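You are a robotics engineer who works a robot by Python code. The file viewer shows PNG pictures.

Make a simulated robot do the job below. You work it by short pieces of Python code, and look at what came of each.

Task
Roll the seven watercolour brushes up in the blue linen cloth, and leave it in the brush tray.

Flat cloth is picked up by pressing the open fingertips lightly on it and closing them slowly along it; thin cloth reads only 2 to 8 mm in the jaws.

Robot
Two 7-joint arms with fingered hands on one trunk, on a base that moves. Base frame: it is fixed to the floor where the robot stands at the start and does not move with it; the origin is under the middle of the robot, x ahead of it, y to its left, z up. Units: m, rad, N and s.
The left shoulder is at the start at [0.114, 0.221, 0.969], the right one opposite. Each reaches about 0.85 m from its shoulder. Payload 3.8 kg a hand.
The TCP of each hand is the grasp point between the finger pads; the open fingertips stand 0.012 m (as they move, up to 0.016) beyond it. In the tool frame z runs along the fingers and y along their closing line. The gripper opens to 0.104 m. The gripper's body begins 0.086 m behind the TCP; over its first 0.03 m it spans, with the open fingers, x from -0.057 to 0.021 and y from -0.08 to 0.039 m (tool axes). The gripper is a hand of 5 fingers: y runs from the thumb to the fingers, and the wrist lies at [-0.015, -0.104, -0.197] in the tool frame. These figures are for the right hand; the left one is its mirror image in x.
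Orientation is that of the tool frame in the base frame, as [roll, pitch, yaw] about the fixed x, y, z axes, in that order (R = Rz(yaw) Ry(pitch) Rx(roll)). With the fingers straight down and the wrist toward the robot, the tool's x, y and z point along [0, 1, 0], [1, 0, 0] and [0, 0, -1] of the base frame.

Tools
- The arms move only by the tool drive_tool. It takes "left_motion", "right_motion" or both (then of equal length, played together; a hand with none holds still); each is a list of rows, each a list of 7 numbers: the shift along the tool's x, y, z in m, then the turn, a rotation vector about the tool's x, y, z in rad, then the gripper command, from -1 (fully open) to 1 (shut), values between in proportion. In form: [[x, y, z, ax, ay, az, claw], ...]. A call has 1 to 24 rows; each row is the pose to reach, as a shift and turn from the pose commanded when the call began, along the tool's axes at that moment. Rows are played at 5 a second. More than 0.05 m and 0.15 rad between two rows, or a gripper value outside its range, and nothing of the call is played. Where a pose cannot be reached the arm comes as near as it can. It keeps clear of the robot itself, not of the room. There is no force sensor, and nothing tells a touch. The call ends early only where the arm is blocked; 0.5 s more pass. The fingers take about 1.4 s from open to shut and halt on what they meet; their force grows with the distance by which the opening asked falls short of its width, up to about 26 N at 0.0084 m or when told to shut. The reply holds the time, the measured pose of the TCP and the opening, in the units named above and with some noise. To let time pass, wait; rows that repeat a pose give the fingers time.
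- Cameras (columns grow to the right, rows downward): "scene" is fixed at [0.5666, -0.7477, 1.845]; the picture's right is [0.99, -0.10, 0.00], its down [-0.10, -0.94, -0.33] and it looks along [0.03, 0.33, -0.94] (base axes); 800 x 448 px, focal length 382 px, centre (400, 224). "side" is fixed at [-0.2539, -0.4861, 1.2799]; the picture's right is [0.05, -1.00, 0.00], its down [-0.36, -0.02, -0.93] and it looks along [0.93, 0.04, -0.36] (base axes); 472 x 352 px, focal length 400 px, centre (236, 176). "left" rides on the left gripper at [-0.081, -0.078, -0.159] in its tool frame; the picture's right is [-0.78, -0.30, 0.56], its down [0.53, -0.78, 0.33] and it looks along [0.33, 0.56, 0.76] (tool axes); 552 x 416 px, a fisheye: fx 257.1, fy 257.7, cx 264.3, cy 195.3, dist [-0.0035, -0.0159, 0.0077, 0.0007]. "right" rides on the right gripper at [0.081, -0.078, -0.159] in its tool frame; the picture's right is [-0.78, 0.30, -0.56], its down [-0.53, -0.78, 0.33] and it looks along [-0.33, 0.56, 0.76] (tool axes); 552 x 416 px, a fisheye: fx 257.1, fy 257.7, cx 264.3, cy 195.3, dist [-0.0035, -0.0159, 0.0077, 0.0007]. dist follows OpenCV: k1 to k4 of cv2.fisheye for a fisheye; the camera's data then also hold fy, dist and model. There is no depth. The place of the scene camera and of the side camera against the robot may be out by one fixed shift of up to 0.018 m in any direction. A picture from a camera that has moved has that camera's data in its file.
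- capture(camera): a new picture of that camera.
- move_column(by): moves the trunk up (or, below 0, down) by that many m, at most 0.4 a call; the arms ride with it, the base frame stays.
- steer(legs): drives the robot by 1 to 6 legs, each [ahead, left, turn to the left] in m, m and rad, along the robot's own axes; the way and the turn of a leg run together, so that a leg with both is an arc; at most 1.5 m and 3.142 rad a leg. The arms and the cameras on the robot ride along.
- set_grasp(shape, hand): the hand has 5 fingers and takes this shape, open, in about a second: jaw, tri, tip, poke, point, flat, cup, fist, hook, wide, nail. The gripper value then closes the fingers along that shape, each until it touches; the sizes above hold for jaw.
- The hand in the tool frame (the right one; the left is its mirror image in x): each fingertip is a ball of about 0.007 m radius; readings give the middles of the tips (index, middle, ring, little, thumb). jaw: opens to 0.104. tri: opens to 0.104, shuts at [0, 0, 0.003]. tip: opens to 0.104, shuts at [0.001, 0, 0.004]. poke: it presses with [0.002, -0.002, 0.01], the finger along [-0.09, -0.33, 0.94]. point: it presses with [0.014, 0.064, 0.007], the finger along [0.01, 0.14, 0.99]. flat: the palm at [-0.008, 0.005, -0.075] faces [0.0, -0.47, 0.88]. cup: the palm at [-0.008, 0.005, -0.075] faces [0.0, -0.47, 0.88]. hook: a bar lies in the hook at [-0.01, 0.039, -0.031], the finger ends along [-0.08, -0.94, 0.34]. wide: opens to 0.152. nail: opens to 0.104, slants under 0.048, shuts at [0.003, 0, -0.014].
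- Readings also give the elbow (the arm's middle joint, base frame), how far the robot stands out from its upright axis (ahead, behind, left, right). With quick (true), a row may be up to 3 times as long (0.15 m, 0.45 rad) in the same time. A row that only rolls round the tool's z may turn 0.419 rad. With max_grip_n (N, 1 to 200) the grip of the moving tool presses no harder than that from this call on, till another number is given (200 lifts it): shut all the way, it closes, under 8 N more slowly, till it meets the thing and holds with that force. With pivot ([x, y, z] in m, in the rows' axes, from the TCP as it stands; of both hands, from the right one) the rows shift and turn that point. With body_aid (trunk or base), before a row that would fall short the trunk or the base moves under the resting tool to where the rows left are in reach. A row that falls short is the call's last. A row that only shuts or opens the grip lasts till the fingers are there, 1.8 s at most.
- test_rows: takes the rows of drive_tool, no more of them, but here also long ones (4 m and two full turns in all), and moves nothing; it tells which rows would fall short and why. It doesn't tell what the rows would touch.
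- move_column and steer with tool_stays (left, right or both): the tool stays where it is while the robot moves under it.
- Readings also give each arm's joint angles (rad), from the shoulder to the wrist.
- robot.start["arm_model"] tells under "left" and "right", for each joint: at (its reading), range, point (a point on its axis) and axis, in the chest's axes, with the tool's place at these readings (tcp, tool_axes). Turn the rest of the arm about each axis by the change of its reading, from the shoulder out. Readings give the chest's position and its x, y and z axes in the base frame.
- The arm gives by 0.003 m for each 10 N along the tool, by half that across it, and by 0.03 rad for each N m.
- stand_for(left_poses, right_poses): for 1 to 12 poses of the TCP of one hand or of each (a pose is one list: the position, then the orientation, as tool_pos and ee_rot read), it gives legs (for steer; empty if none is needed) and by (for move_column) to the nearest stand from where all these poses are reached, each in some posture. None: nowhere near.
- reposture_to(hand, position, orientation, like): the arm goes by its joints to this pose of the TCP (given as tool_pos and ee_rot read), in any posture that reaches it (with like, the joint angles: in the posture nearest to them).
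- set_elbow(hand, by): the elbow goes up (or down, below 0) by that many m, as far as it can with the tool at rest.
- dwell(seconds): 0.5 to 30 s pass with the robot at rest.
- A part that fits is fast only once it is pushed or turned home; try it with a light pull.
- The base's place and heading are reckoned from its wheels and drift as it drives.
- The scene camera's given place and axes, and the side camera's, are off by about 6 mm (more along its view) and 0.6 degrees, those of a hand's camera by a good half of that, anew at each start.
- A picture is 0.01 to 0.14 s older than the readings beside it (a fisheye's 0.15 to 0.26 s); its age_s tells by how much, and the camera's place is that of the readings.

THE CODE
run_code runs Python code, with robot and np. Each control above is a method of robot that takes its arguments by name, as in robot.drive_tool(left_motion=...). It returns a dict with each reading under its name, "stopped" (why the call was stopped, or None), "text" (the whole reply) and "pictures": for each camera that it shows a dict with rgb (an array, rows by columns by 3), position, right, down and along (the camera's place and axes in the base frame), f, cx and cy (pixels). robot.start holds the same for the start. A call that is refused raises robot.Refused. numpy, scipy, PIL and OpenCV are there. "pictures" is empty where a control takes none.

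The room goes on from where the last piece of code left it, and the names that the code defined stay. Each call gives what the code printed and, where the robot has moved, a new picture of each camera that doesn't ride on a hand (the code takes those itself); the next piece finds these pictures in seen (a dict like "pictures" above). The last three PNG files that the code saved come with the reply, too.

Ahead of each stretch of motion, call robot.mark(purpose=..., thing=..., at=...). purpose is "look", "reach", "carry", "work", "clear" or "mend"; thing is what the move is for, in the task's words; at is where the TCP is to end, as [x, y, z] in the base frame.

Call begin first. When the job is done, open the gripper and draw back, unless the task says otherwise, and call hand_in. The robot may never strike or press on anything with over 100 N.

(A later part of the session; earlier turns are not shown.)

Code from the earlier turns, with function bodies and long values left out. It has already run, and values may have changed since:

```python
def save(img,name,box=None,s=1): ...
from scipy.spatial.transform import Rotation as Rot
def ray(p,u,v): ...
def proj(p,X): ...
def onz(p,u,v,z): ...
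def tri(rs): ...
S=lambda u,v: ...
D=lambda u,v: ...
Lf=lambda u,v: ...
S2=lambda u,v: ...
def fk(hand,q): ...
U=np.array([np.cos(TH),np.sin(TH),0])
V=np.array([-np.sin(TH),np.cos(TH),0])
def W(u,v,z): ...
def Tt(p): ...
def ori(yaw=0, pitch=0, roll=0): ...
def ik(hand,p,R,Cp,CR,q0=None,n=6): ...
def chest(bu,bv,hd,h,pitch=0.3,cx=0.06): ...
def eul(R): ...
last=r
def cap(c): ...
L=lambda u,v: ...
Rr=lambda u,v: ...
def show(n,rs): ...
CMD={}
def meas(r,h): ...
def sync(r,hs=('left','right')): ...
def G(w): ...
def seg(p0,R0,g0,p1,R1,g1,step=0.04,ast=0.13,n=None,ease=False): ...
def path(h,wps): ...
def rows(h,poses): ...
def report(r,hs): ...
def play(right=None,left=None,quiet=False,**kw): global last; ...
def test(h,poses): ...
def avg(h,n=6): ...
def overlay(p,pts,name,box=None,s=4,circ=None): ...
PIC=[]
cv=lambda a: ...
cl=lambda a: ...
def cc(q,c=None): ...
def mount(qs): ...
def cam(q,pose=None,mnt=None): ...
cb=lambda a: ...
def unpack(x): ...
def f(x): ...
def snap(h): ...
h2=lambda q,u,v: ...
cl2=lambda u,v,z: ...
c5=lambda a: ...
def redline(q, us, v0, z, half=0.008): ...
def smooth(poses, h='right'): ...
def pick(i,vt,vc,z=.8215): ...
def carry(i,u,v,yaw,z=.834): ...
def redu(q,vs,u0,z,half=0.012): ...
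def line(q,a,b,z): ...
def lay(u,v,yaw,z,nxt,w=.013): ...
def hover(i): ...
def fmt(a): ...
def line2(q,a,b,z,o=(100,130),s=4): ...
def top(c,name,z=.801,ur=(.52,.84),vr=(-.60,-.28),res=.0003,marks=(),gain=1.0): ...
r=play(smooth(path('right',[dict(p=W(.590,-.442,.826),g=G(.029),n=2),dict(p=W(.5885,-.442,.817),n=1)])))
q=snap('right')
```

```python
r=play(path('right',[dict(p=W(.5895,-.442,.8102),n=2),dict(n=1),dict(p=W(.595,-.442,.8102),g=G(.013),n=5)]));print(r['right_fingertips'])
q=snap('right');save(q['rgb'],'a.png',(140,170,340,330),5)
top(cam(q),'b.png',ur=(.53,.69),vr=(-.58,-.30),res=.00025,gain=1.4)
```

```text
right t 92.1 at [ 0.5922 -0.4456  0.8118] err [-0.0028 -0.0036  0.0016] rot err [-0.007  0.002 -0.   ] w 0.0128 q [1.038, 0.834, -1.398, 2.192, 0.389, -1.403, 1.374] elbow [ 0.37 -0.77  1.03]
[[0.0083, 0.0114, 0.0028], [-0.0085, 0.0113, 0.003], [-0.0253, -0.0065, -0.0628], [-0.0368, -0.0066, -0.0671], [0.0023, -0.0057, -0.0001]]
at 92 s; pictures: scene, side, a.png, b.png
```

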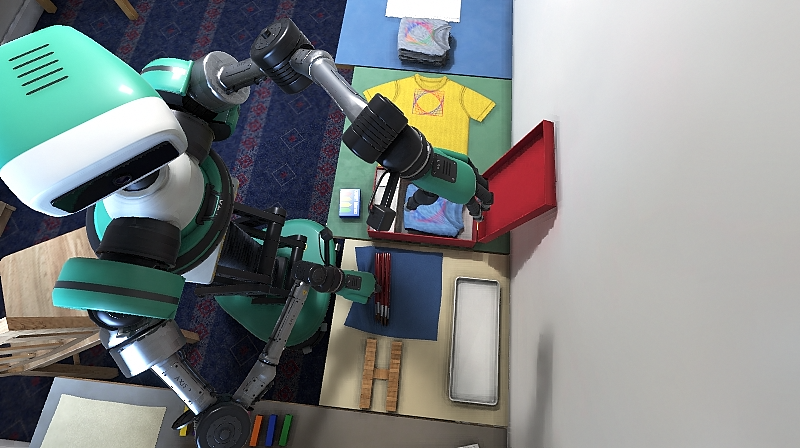

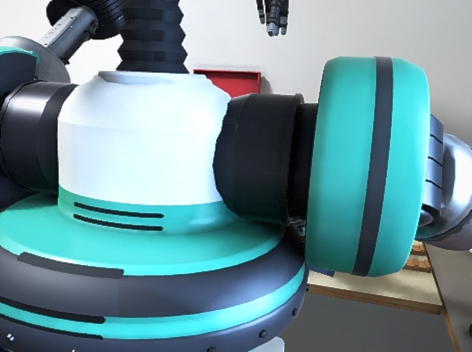

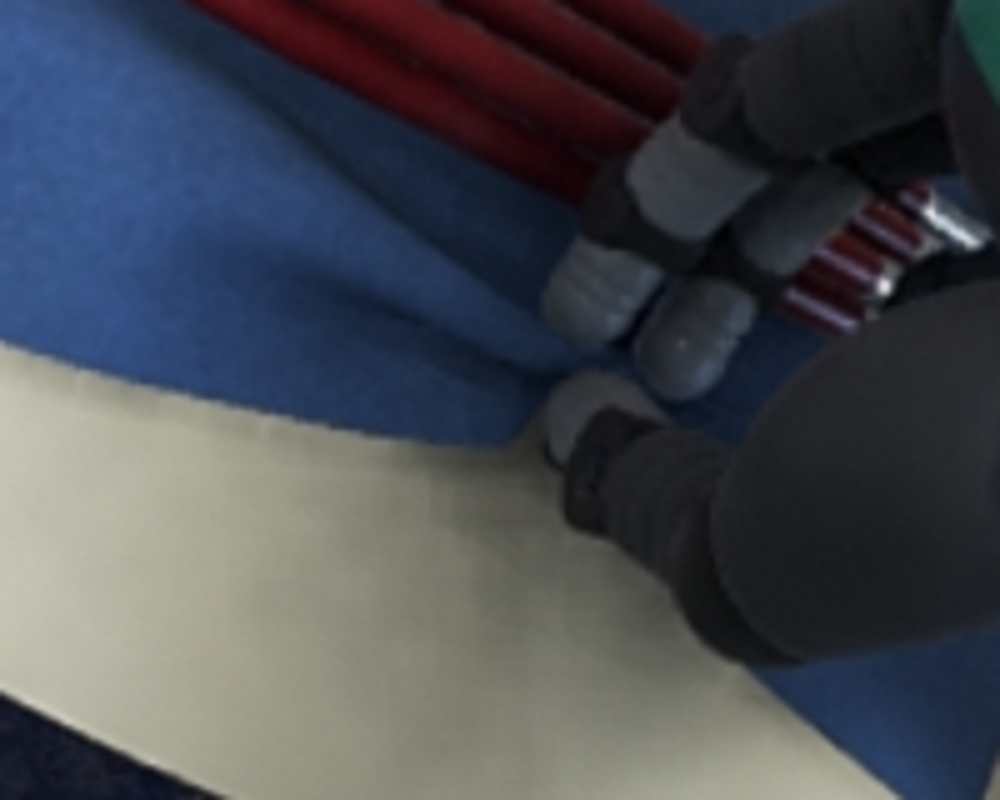

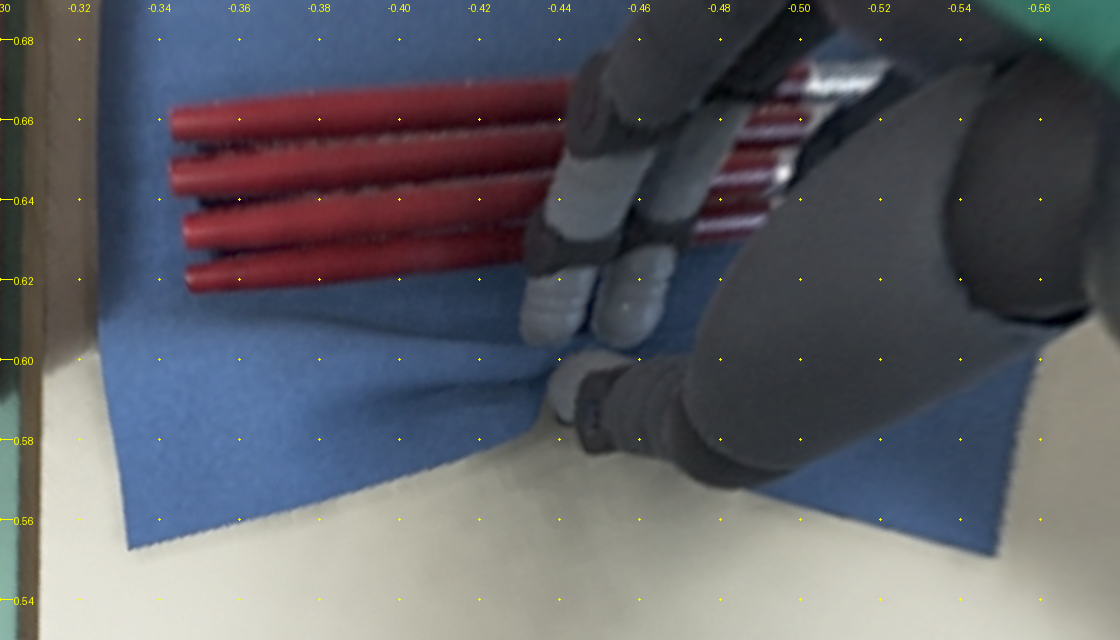

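```python
def saveg(img,name,box,s,g=1.6):
    save(np.clip(255*(img/255.)**(1/g),0,255).astype(np.uint8),name,box,s)
qs=[cap('right')['rgb'].astype(float) for _ in range(6)]
saveg(np.mean(qs,0),'a.png',(205,205,305,285),11,1.8)
ql=snap('left');top(ql,'b.png',ur=(.53,.69),vr=(-.58,-.30),res=.0003,gain=1.4)
top(seen['scene'],'c.png',ur=(.53,.69),vr=(-.58,-.30),res=.0003,gain=1.4)
```

```text
at 93 s; pictures: a.png, b.png, c.png
```

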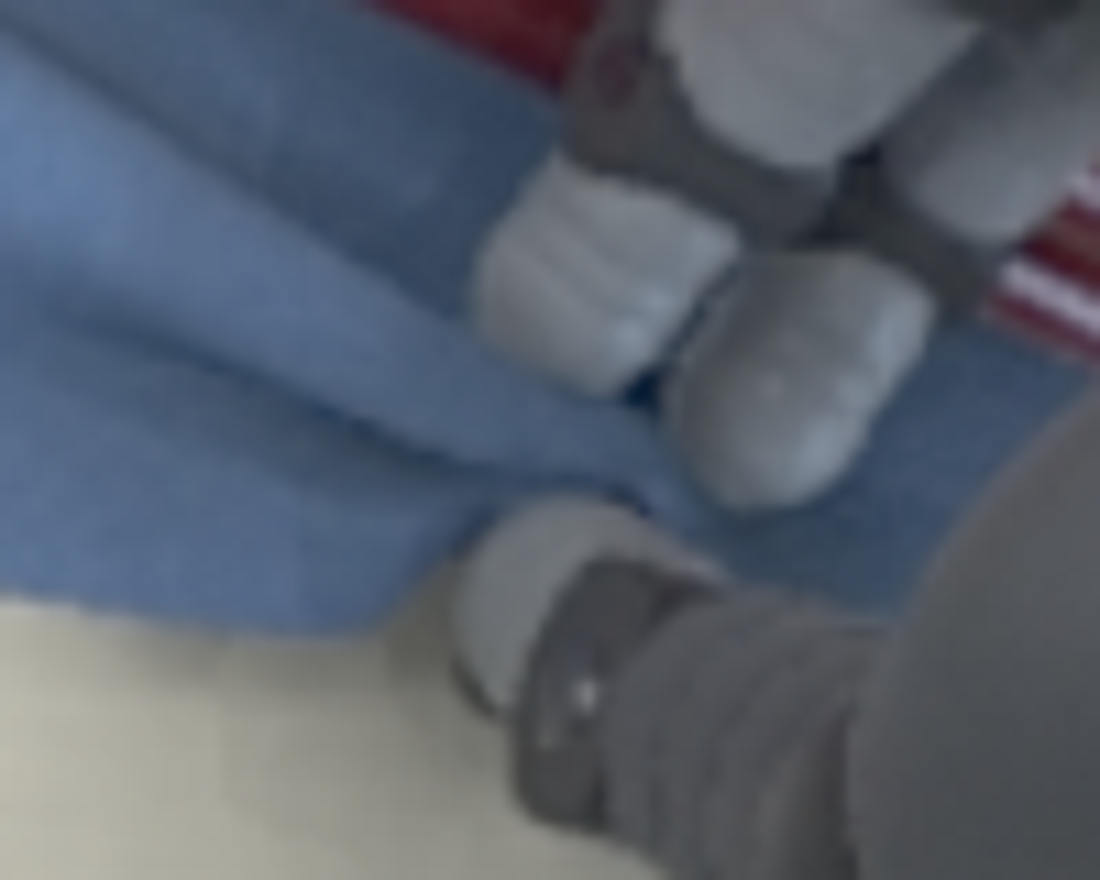

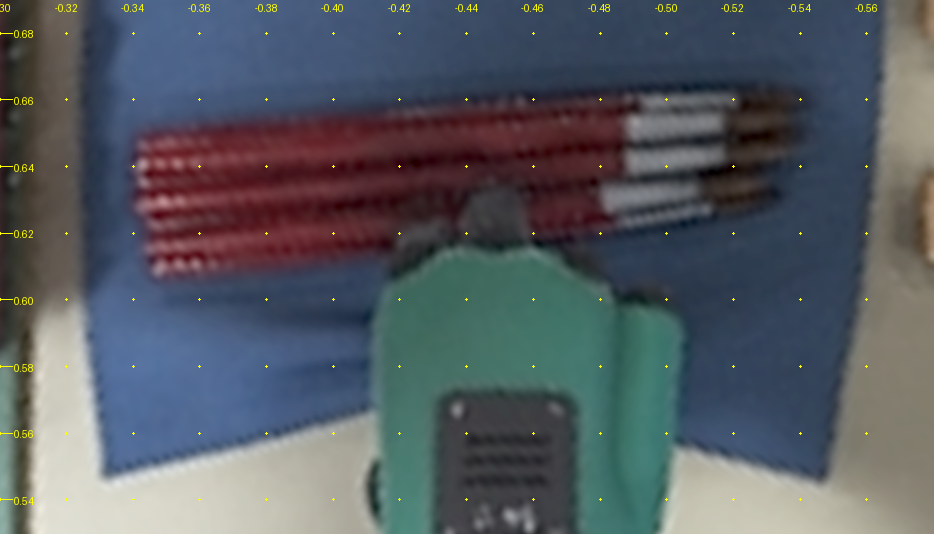

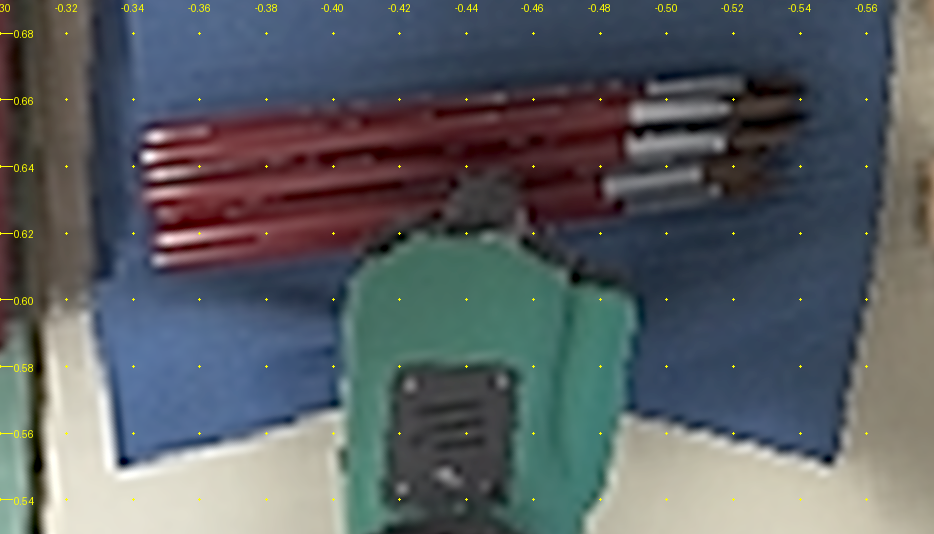

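```python
r=play(path('right',[dict(p=W(.596,-.442,.8102),g=G(.003),n=2),dict(g=1,n=1)]),max_grip_n=12);print(r['right_fingertips'])
q=snap('right');saveg(q['rgb'],'b.png',(205,205,305,285),9,1.8)
robot.mark(purpose='work',thing='fold the blue linen cloth over the brushes',at=list(W(.66,-.442,.83)))
r=play(smooth(path('right',[dict(p=W(.598,-.442,.819),n=1),dict(p=W(.603,-.442,.829),n=1)])));print(r['right_fingertips'])
q=snap('right');saveg(q['rgb'],'a.png',(80,120,360,350),4,1.3)
```

```text
right t 94.3 at [ 0.5927 -0.4448  0.8101] err [-0.0033 -0.0028 -0.0001] rot err [-0.007  0.002 -0.   ] w 0.0079 q [1.04, 0.831, -1.396, 2.189, 0.391, -1.403, 1.372] elbow [ 0.37 -0.77  1.03]
[[0.0073, 0.0098, 0.0036], [-0.0102, 0.0079, 0.0018], [-0.0244, -0.0047, -0.0653], [-0.0362, -0.0066, -0.0692], [-0.0001, -0.0037, 0.001]]
right t 95.2 at [ 0.5993 -0.4456  0.829 ] err [-0.0037 -0.0036  0.    ] rot err [-0.005  0.001  0.001] w 0.0079 q [1.068, 0.831, -1.363, 2.192, 0.443, -1.426, 1.344] elbow [ 0.38 -0.77  1.03]
[[0.0073, 0.0098, 0.0036], [-0.0102, 0.0079, 0.0018], [-0.0243, -0.0034, -0.0651], [-0.0366, -0.0061, -0.07], [-0.0001, -0.0037, 0.001]]
at 95 s; pictures: scene, side, b.png, a.png
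```

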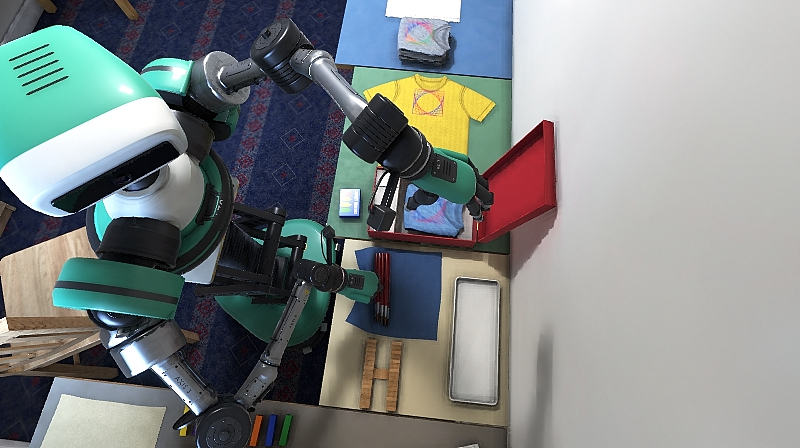

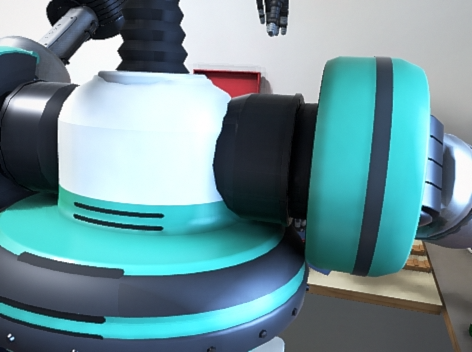

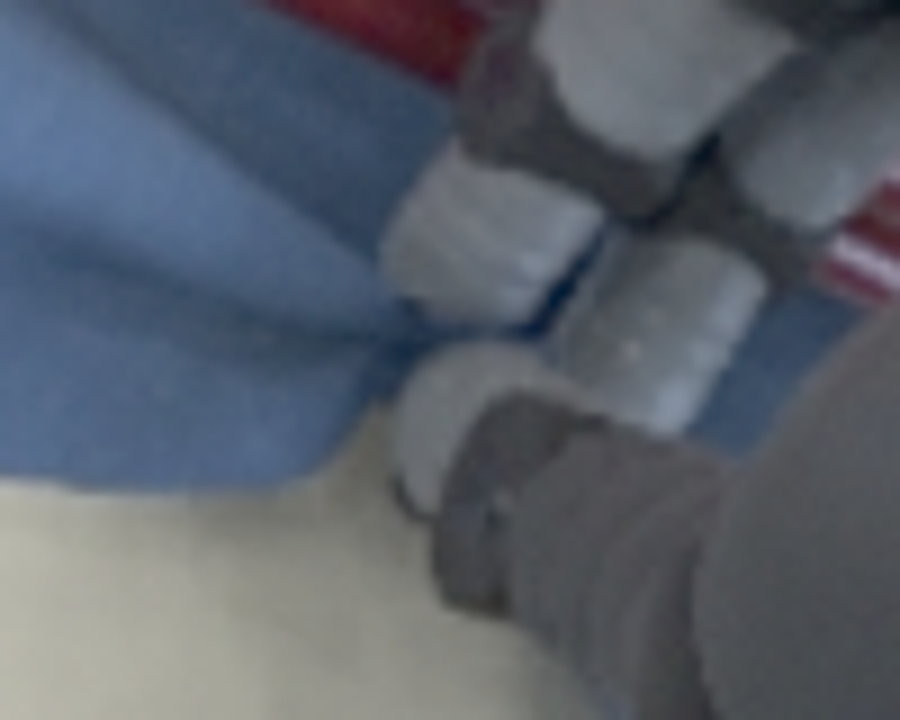

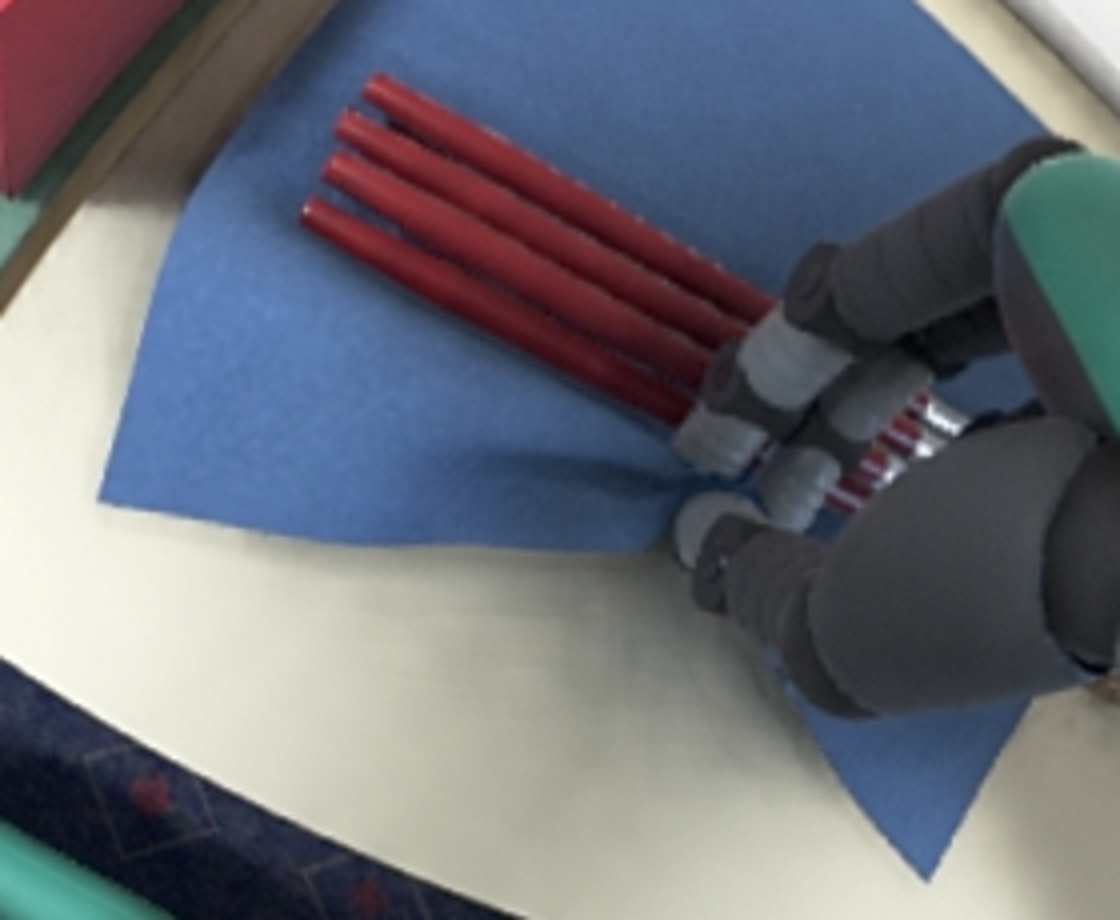

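```python
ql=snap('left')
top(cam(q),'a.png',ur=(.51,.69),vr=(-.58,-.30),res=.0003,gain=1.4)
top(ql,'b.png',ur=(.51,.69),vr=(-.58,-.30),res=.0003,gain=1.4)
top(seen['scene'],'c.png',ur=(.51,.69),vr=(-.58,-.30),res=.0003,gain=1.4)
print(Tt(cam(q)['position']))
```

```text
[ 0.5298 -0.3595  0.9868]
at 95 s; pictures: a.png, b.png, c.png
```

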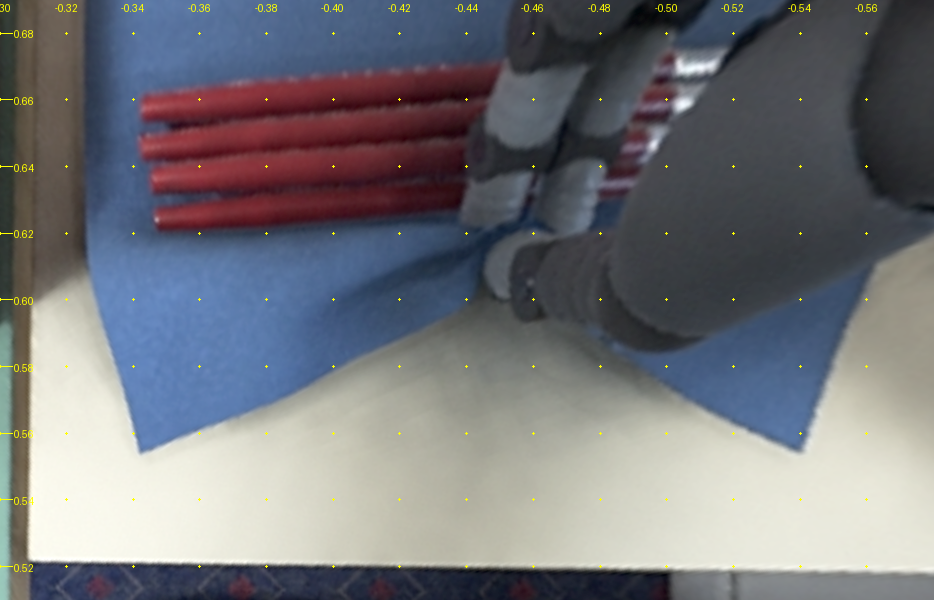

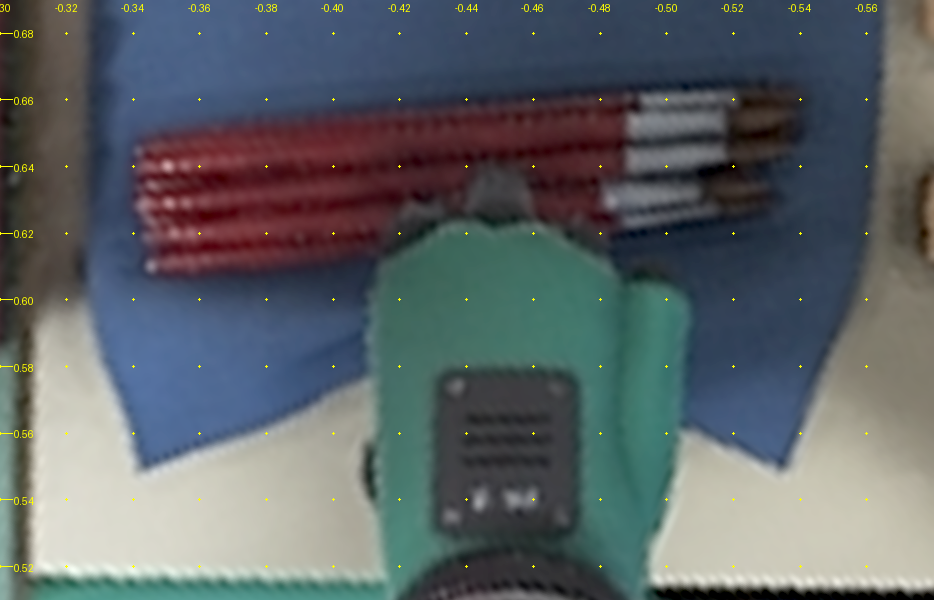

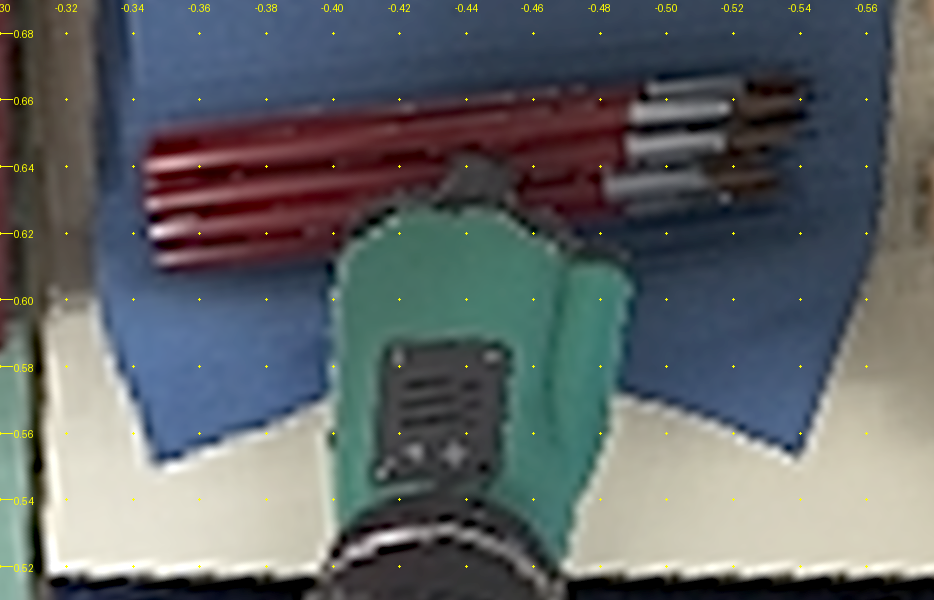

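```python
robot.mark(purpose='mend',thing='near edge of the blue linen cloth',at=list(W(.567,-.442,.812)))
r=play(path('right',[dict(p=W(.593,-.442,.820),n=1),dict(p=W(.585,-.442,.814),n=1),dict(p=W(.578,-.442,.812),n=1),dict(p=W(.566,-.442,.8115),g=G(.03),n=4)]));print(r['right_fingertips'])
q=snap('right');saveg(q['rgb'],'a.png',(80,120,360,350),4,1.3)
top(seen['scene'],'c.png',ur=(.51,.69),vr=(-.58,-.30),res=.0003,gain=1.4)
print(last['left_joint angles'],last['chest position'],last['chest axes'])
```

```text
right t 97.1 at [ 0.5615 -0.4448  0.8116] err [-0.0045 -0.0028  0.0001] rot err [-0.008 -0.002 -0.   ] w 0.0373 q [0.997, 0.862, -1.405, 2.281, 0.342, -1.452, 1.408] elbow [ 0.36 -0.77  1.02]
[[0.0077, 0.0259, 0.003], [-0.0089, 0.0259, 0.0031], [-0.0252, -0.0065, -0.0556], [-0.0354, -0.0083, -0.0624], [-0.0014, -0.0243, 0.0023]]
[2.231, 0.068, -1.436, 0.908, -1.74, 1.599, -2.314] [0.091, -0.3732, 1.1621] [[0.9665, -0.222, -0.1291], [0.2238, 0.9746, 0.0], [0.1258, -0.0289, 0.9916]]
at 97 s; pictures: scene, side, a.png, c.png
```

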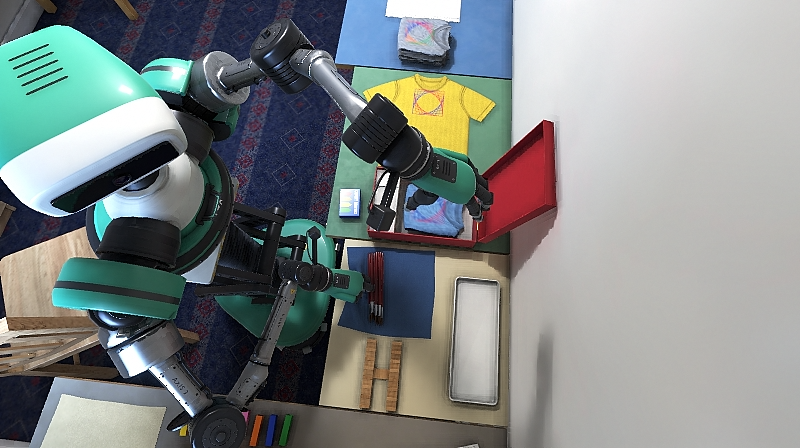

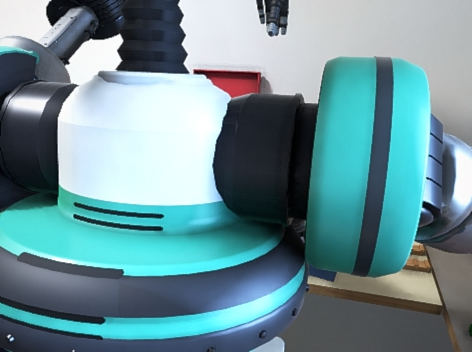

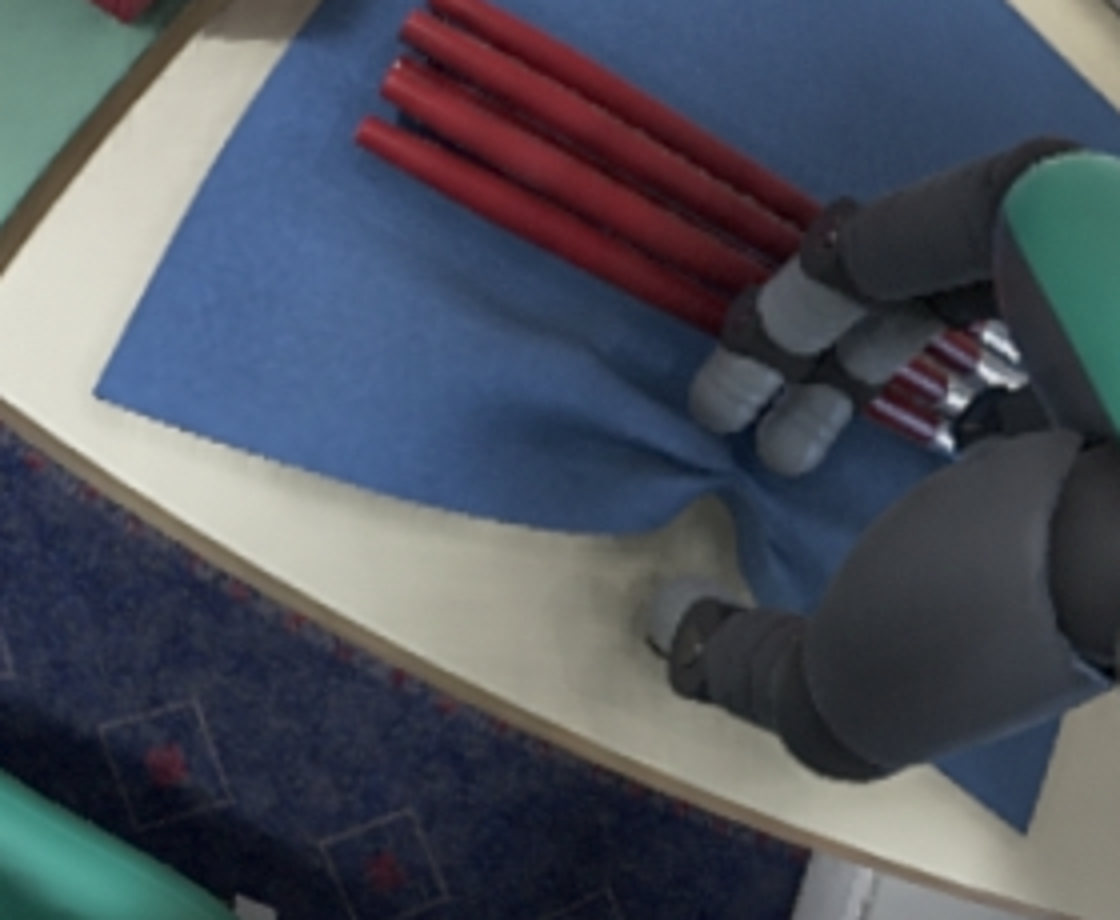

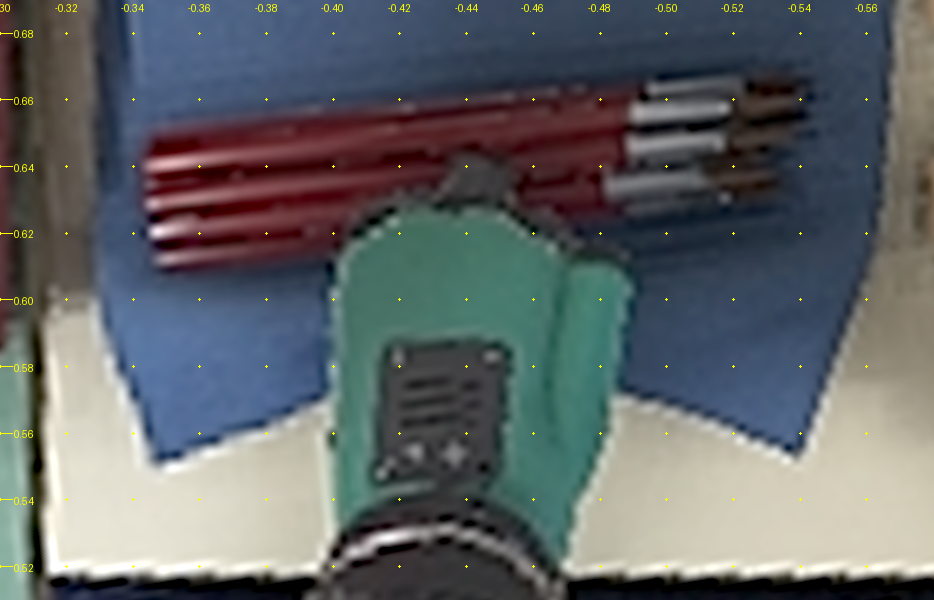

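```python
qs=[cap('right')['rgb'].astype(float) for _ in range(5)]
saveg(np.mean(qs,0),'a.png',(195,195,305,295),10,1.8)
q=snap('right')
top(cam(q),'b.png',ur=(.50,.68),vr=(-.58,-.30),res=.0003,gain=1.4)
top(seen['scene'],'c.png',ur=(.50,.80),vr=(-.58,-.30),res=.0003,gain=1.4)
Cp=np.array(last['chest position']);CR=np.array(last['chest axes']).T
print(CR)
for h in ('left','right'):
    p,R,J=fk(h,last[h+'_joint angles']);print(h,Tt(Cp+CR@p),Tt(meas(last,h)[0]))
for nm,p,R in [('Lcorner',W(.545,-.36,.81),ori(-np.pi/2)),('Lover',W(.66,-.37,.82),ori(-np.pi/2,0,0)),('Ldiag',W(.545,-.36,.81),ori(-.6))]:
    for o in ik('left',p,R,Cp,CR,last['left_joint angles'],6)[:4]: print(nm,round(o[1],3),np.round(o[2],2),Tt(o[3]),round(o[4],2))
```

```text
[[ 0.9665  0.2238  0.1258]
 [-0.222   0.9746 -0.0289]
 [-0.1291  0.      0.9916]]
left [ 0.7513 -0.3829  1.2618] [ 0.7537 -0.3835  1.2608]
right [ 0.5608 -0.4445  0.8119] [ 0.5615 -0.4448  0.8116]
Lcorner 0.0 [ 0.98  0.69 -1.22  1.93  1.31 -1.04 -0.49] [0.4023 0.0335 1.0042] 0.58
Lcorner 0.005 [ 0.8   0.62 -1.02  1.93 -1.93  1.18  2.6 ] [0.3818 0.0186 0.9688] 0.4
Lcorner 0.005 [ 0.8   0.62 -1.02  1.93 -1.93  1.18  2.6 ] [0.3818 0.0186 0.9688] 0.4
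Lcorner 0.901 [ 2.15  0.3  -2.57  1.95 -2.86 -0.13 -1.82] [ 0.4768 -0.0593  1.2576] 0.0
Lover 0.001 [ 1.14  0.46 -1.18  1.44  1.49 -1.12 -0.77] [ 0.4488 -0.0263  1.02  ] 0.86
Lover 0.003 [ 1.35  0.5  -1.48  1.44 -1.43  0.94  2.36] [ 0.4656 -0.0162  1.0657] 0.64
Lover 0.003 [ 1.35  0.5  -1.48  1.44 -1.43  0.94  2.36] [ 0.4656 -0.0162  1.0657] 0.64
Lover 1.825 [ 2.04  0.2  -2.57  1.48 -2.86 -0.46 -1.78] [ 0.4907 -0.0888  1.2314] 0.0
Ldiag 0.002 [ 0.92  0.68 -1.33  2.18  0.45 -1.24  0.87] [0.3922 0.0315 0.9903] 0.33
Ldiag 0.007 [ 1.41  0.68 -1.79  2.18 -2.6   1.07 -1.94] [0.445  0.0314 1.0813] 0.26
Ldiag 0.007 [ 1.41  0.68 -1.79  2.18 -2.6   1.07 -1.94] [0.445  0.0314 1.0813] 0.26
Ldiag 0.867 [-0.16 -0.4  -0.42  2.18  2.86  1.41  2.7 ] [ 0.1575 -0.2504  0.8962] 0.0
at 97 s; pictures: a.png, b.png, c.png
```

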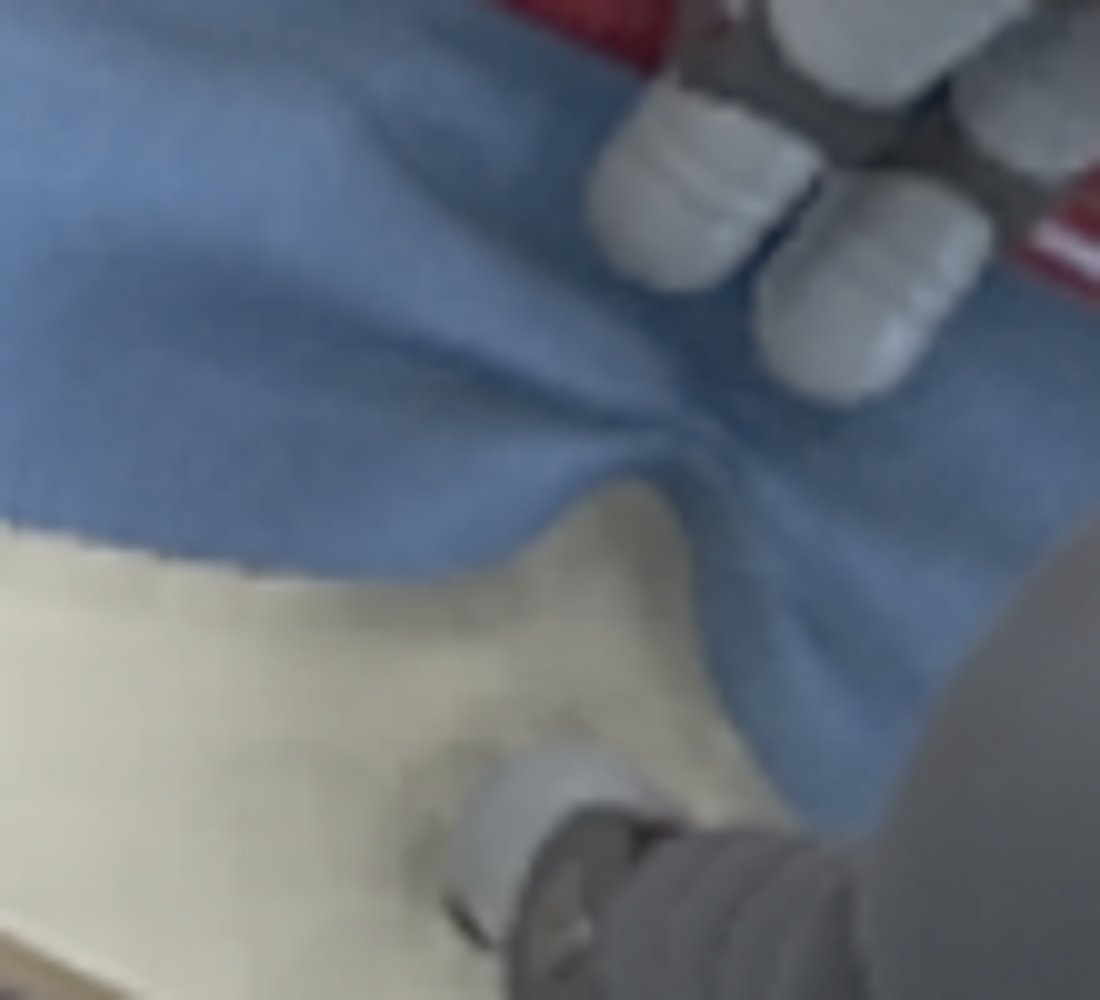

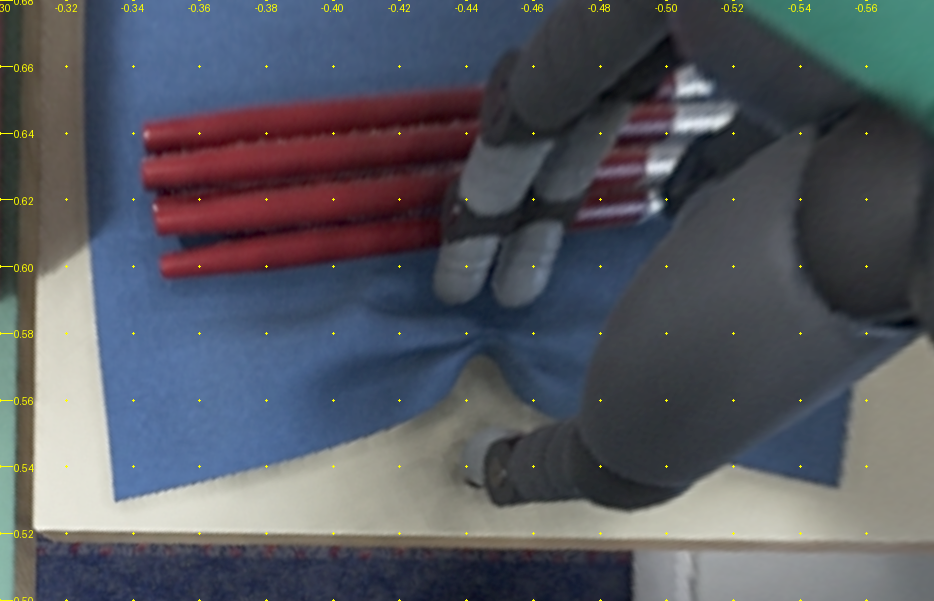

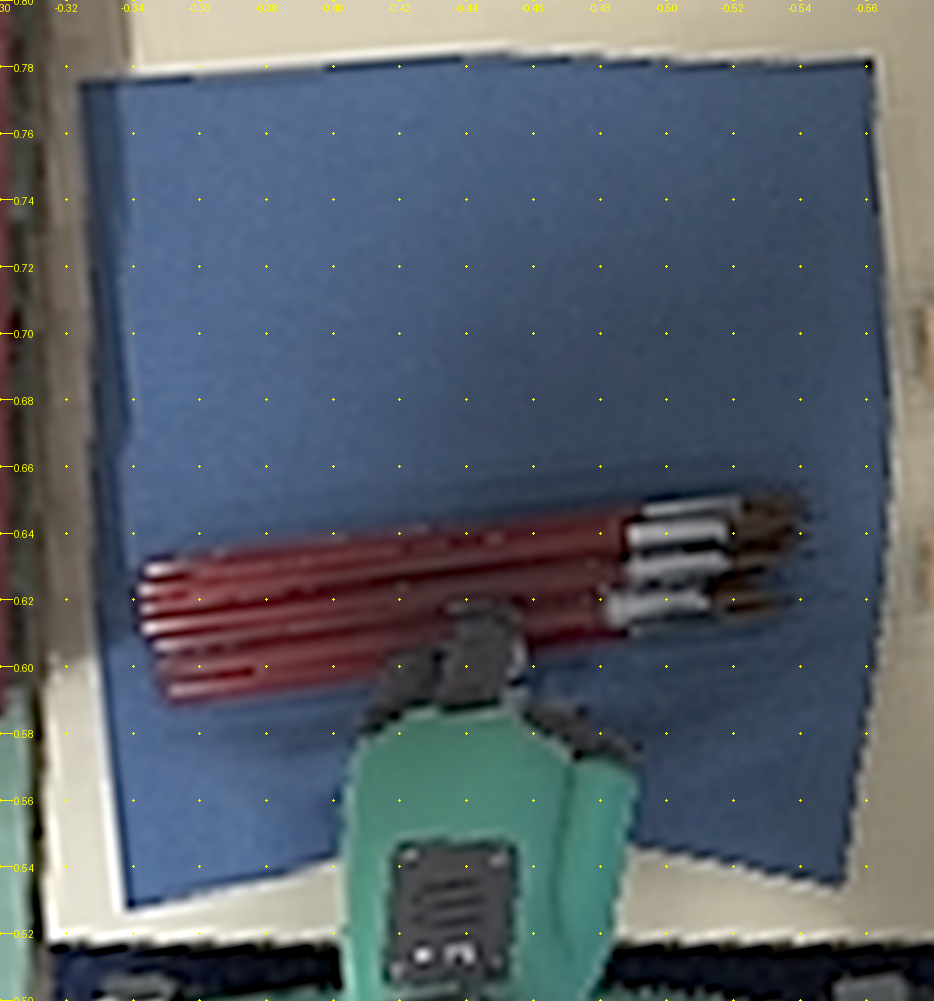

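```python
def ori2(yaw=0,pitch=0,lean=0):
    # lean>0: wrist leans to the right (about the horizontal forward axis)
    y=np.cos(yaw)*U+np.sin(yaw)*V
    return Rot.from_rotvec(y*lean).as_matrix()@ori(yaw,pitch)
print(Tt(-ori2(0,0,.3)[:,2]))
fw=np.array([np.cos(-.227),np.sin(-.227),0])
for back in (0.0,0.11):
  C2=Cp-back*fw;print('back',back)
  for h,nm,p,R in [('left','scoop',W(.51,-.36,.80),ori2(-.2,-.52)),('left','over',W(.63,-.355,.815),ori2(-.2,.3)),('right','scoop',W(.51,-.525,.80),ori2(.2,-.52,.2)),('right','over',W(.63,-.53,.815),ori2(.2,.3,.26))]:
    for q0 in ([0.8,.8,-1.1,2.1,.3,-1.3,1.2],[1.4,.7,-1.8,2.1,-2.6,1.1,-1.9])[:2 if h=='left' else 1]:
        o=ik(h,p,R,C2,CR,q0,1)[0];print(' ',h,nm,round(o[1],3),np.round(o[2],2),Tt(o[3]),round(o[4],2),'cam',Tt(p+R@np.array([.081*(1 if h=='right' else -1),-.078,-.159])))
```

```text
[ 0.     -0.2955  0.9553]
back 0.0
  left scoop 0.004 [-0.02  0.48 -1.03  2.25 -0.87 -1.09  1.1 ] [ 0.1869 -0.0121  0.8875] 0.26 cam [ 0.3501 -0.4102  0.8992]
  left scoop 0.089 [ 1.87 -0.16 -2.57  2.25 -2.86  1.73 -0.43] [ 0.4937 -0.1944  1.1805] 0.0 cam [ 0.3501 -0.4102  0.8992]
  left over 0.001 [ 1.39  0.46 -1.57  1.71  0.96 -1.32  1.14] [ 0.473  -0.0277  1.0741] 0.69 cam [ 0.5869 -0.4289  0.9899]
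  left over 0.001 [ 1.6   0.44 -1.81  1.71 -2.04  1.17 -1.91] [ 0.4857 -0.0336  1.1234] 0.76 cam [ 0.5869 -0.4289  0.9899]
  right scoop 0.006 [-0.08  1.39 -0.84  2.41 -0.88 -0.78  2.04] [ 0.1995 -0.8514  1.0798] 0.1 cam [ 0.3544 -0.4957  0.9133]
  right over 0.0 [ 1.03  1.02 -1.15  1.83  1.25 -1.07  0.57] [ 0.3422 -0.8053  1.0571] 0.68 cam [ 0.5964 -0.5028  1.0049]
back 0.11
  left scoop 0.001 [ 0.25  0.4  -0.93  2.03 -0.59 -1.01  1.03] [ 0.152  -0.0319  0.8834] 0.48 cam [ 0.3501 -0.4102  0.8992]
  left scoop 1.008 [ 1.96 -0.05 -2.57  2.02 -2.86  1.39 -0.55] [ 0.3861 -0.1599  1.2077] 0.0 cam [ 0.3501 -0.4102  0.8992]
  left over 0.001 [ 1.38  0.25 -1.44  1.18  1.02 -1.24  0.79] [ 0.3766 -0.0857  1.0688] 0.65 cam [ 0.5869 -0.4289  0.9899]
  left over 0.002 [ 1.57  0.24 -1.75  1.18 -1.88  1.09 -2.28] [ 0.3872 -0.0871  1.1138] 0.65 cam [ 0.5869 -0.4289  0.9899]
  right scoop 0.002 [-0.07  0.96 -0.46  2.16 -0.26 -0.5   1.28] [ 0.0778 -0.7983  0.9782] 0.35 cam [ 0.3544 -0.4957  0.9133]
  right over 0.0 [ 1.19  0.71 -1.16  1.29  1.33 -1.12  0.3 ] [ 0.3025 -0.7387  1.0496] 0.89 cam [ 0.5964 -0.5028  1.0049]
at 97 s; pictures: none, as the robot has not moved
```

```python
robot.mark(purpose='reach',thing='near corners of the blue linen cloth',at=list(W(.50,-.525,.85)))
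pp=path('right',[dict(p=W(.566,-.445,.835),n=2),dict(p=W(.61,-.525,.862),R=ori2(.15,-.35,.15),g=G(.05),step=.035)])
r=play(smooth(pp))
q=snap('right');top(cam(q),'a.png',ur=(.50,.80),vr=(-.58,-.30),res=.0003,gain=1.4)
p_before=CMD['right'][0].copy();b0=np.array(last['robot x, y, heading'])
r=robot.steer(legs=[[-0.11,0,0]]);last=r;print(r['text'])
```

```text
right t 99.3 at [ 0.6069 -0.527   0.8643] err [-0.0031 -0.002   0.0023] rot err [ 0.002 -0.    -0.002] w 0.0482 q [0.916, 1.354, -1.321, 2.381, 0.079, -0.799, 1.506] elbow [ 0.27 -0.85  1.1 ]
time: 101.1
left_tool_pos: [0.5536, -0.5065, 1.26]
left_ee_rot: [-3.139, -0.003, 1.345]
left_width: 0.1035
left_shape: jaw
left_fingertips: [[-0.0059, 0.0577, 0.003], [0.0107, 0.0592, 0.0038], [0.028, 0.0602, 0.0003], [0.0434, 0.0568, -0.0197], [0.0001, -0.0586, 0.0024]]
left_joint angles: [2.231, 0.068, -1.436, 0.908, -1.74, 1.599, -2.314]
left_elbow: [0.315, -0.2095, 1.3083]
right_tool_pos: [0.3778, -0.6165, 0.863]
right_ee_rot: [2.797, -0.148, 1.511]
right_width: 0.0482
right_shape: tri
right_fingertips: [[0.0092, 0.0323, 0.0044], [-0.0088, 0.0321, 0.0043], [-0.0252, -0.0065, -0.0556], [-0.0354, -0.0083, -0.0624], [0.0, -0.0332, 0.003]]
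right_joint angles: [0.916, 1.354, -1.321, 2.379, 0.08, -0.801, 1.504]
right_elbow: [-0.0217, -0.8612, 1.0984]
trunk travel left (down, up): [-0.235, 0.221]
robot x, y, heading: [-0.0231, -0.3513, -0.226]
stands out: [0.672, 0.364, 0.359, 0.568]
chest position: [-0.0148, -0.3494, 1.1634]
chest axes: [[0.9661, -0.2225, -0.1306], [0.2245, 0.9745, 0.0001], [0.1272, -0.0294, 0.9914]]
at 101 s; pictures: scene, side, a.png
```

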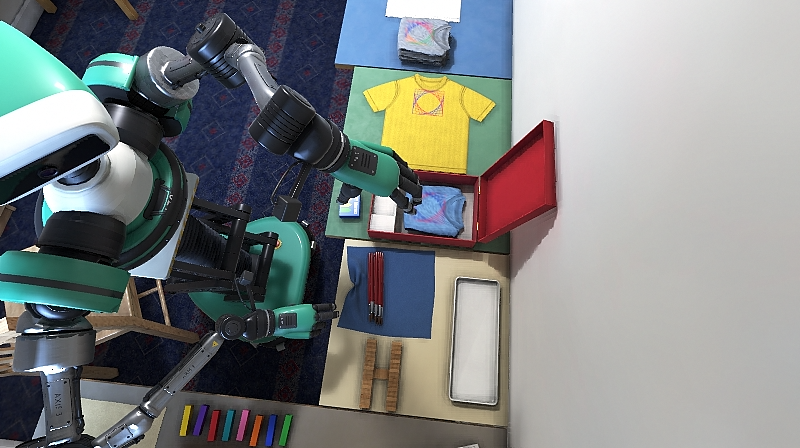

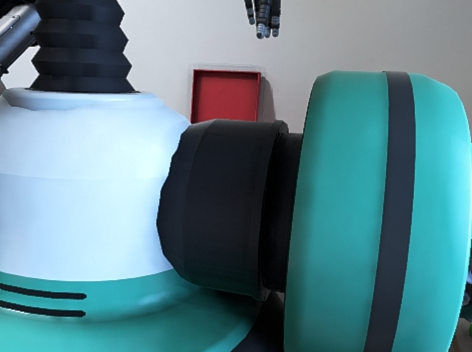

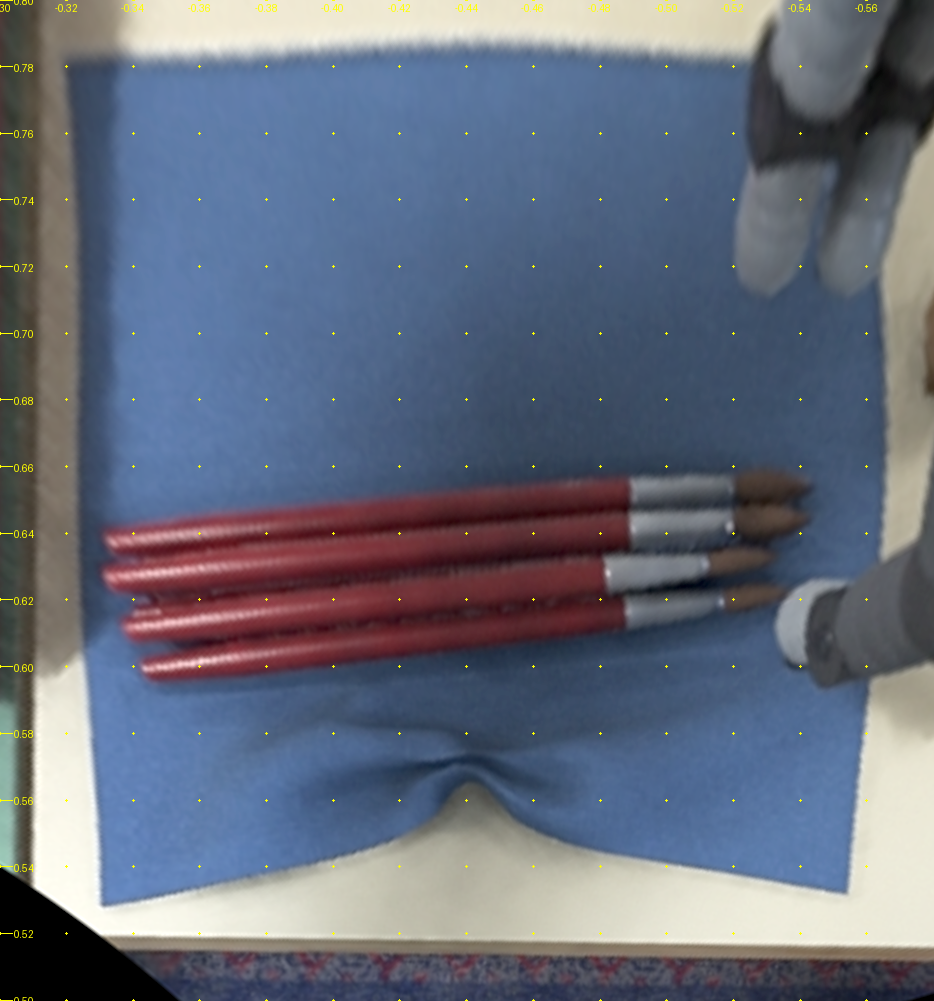

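```python
b1=np.array(last['robot x, y, heading']);print(b0,b1)
CMD['right'][0]=p_before+np.r_[(b1-b0)[:2],0]
print(Tt(CMD['right'][0]),Tt(meas(last,'right')[0]))
Cp=np.array(last['chest position']);CR=np.array(last['chest axes']).T
pL,RLh=W(.51,-.35,.90),ori2(-.2,-.35)
o=ik('left',pL,RLh,Cp,CR,[0.6,.5,-1.1,2.0,-.2,-1.1,1.1],1)[0];qL=o[2];print(o)
q0=np.array(last['left_joint angles'])
for s in np.linspace(0,1,9):
    p,R,J=fk('left',q0+(qL-q0)*s);print(round(s,2),Tt(Cp+CR@p),'cam',Tt(Cp+CR@(p+R@np.array([-.081,-.078,-.159]))),'wrist',Tt(Cp+CR@J[5][0]))
```

```text
[ 0.086  -0.3713 -0.227 ] [-0.0231 -0.3513 -0.226 ]
[ 0.4991 -0.5278  0.862 ] [ 0.4964 -0.5257  0.863 ]
(np.float64(0.016563616002452992), np.float64(0.0028429164168014406), array([ 0.4172,  0.323 , -0.8037,  2.2391, -0.1972, -1.4205,  0.7137]), array([ 0.1868, -0.0945,  0.892 ]), np.float64(0.2741282392245856))
0.0 [ 0.643  -0.3817  1.2622] cam [ 0.5633 -0.4613  1.4211] wrist [ 0.539  -0.3649  1.4595]
0.12 [ 0.6182 -0.5121  1.1989] cam [ 0.5751 -0.485   1.3869] wrist [ 0.5555 -0.3817  1.3695]
0.25 [ 0.5685 -0.5965  1.2023] cam [ 0.5947 -0.4689  1.3471] wrist [ 0.5514 -0.3909  1.2887]
0.38 [ 0.5483 -0.6143  1.2416] cam [ 0.616  -0.4341  1.2715] wrist [ 0.5325 -0.3922  1.2201]
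0.5 [ 0.5738 -0.5756  1.2601] cam [ 0.6079 -0.4096  1.1642] wrist [ 0.504  -0.3859  1.1643]
0.62 [ 0.6168 -0.509   1.2192] cam [ 0.554  -0.4073  1.0654] wrist [ 0.4695 -0.3727  1.1205]
0.75 [ 0.634  -0.4422  1.1219] cam [ 0.4742 -0.4172  1.0134] wrist [ 0.4316 -0.3534  1.0875]
0.88 [ 0.5982 -0.3894  1.0025] cam [ 0.406  -0.42    1.0095] wrist [ 0.3917 -0.3295  1.064 ]
1.0 [ 0.51 -0.35  0.9 ] cam [ 0.3687 -0.404   1.0226] wrist [ 0.3506 -0.3024  1.0494]
at 101 s; pictures: none, as the robot has not moved
```

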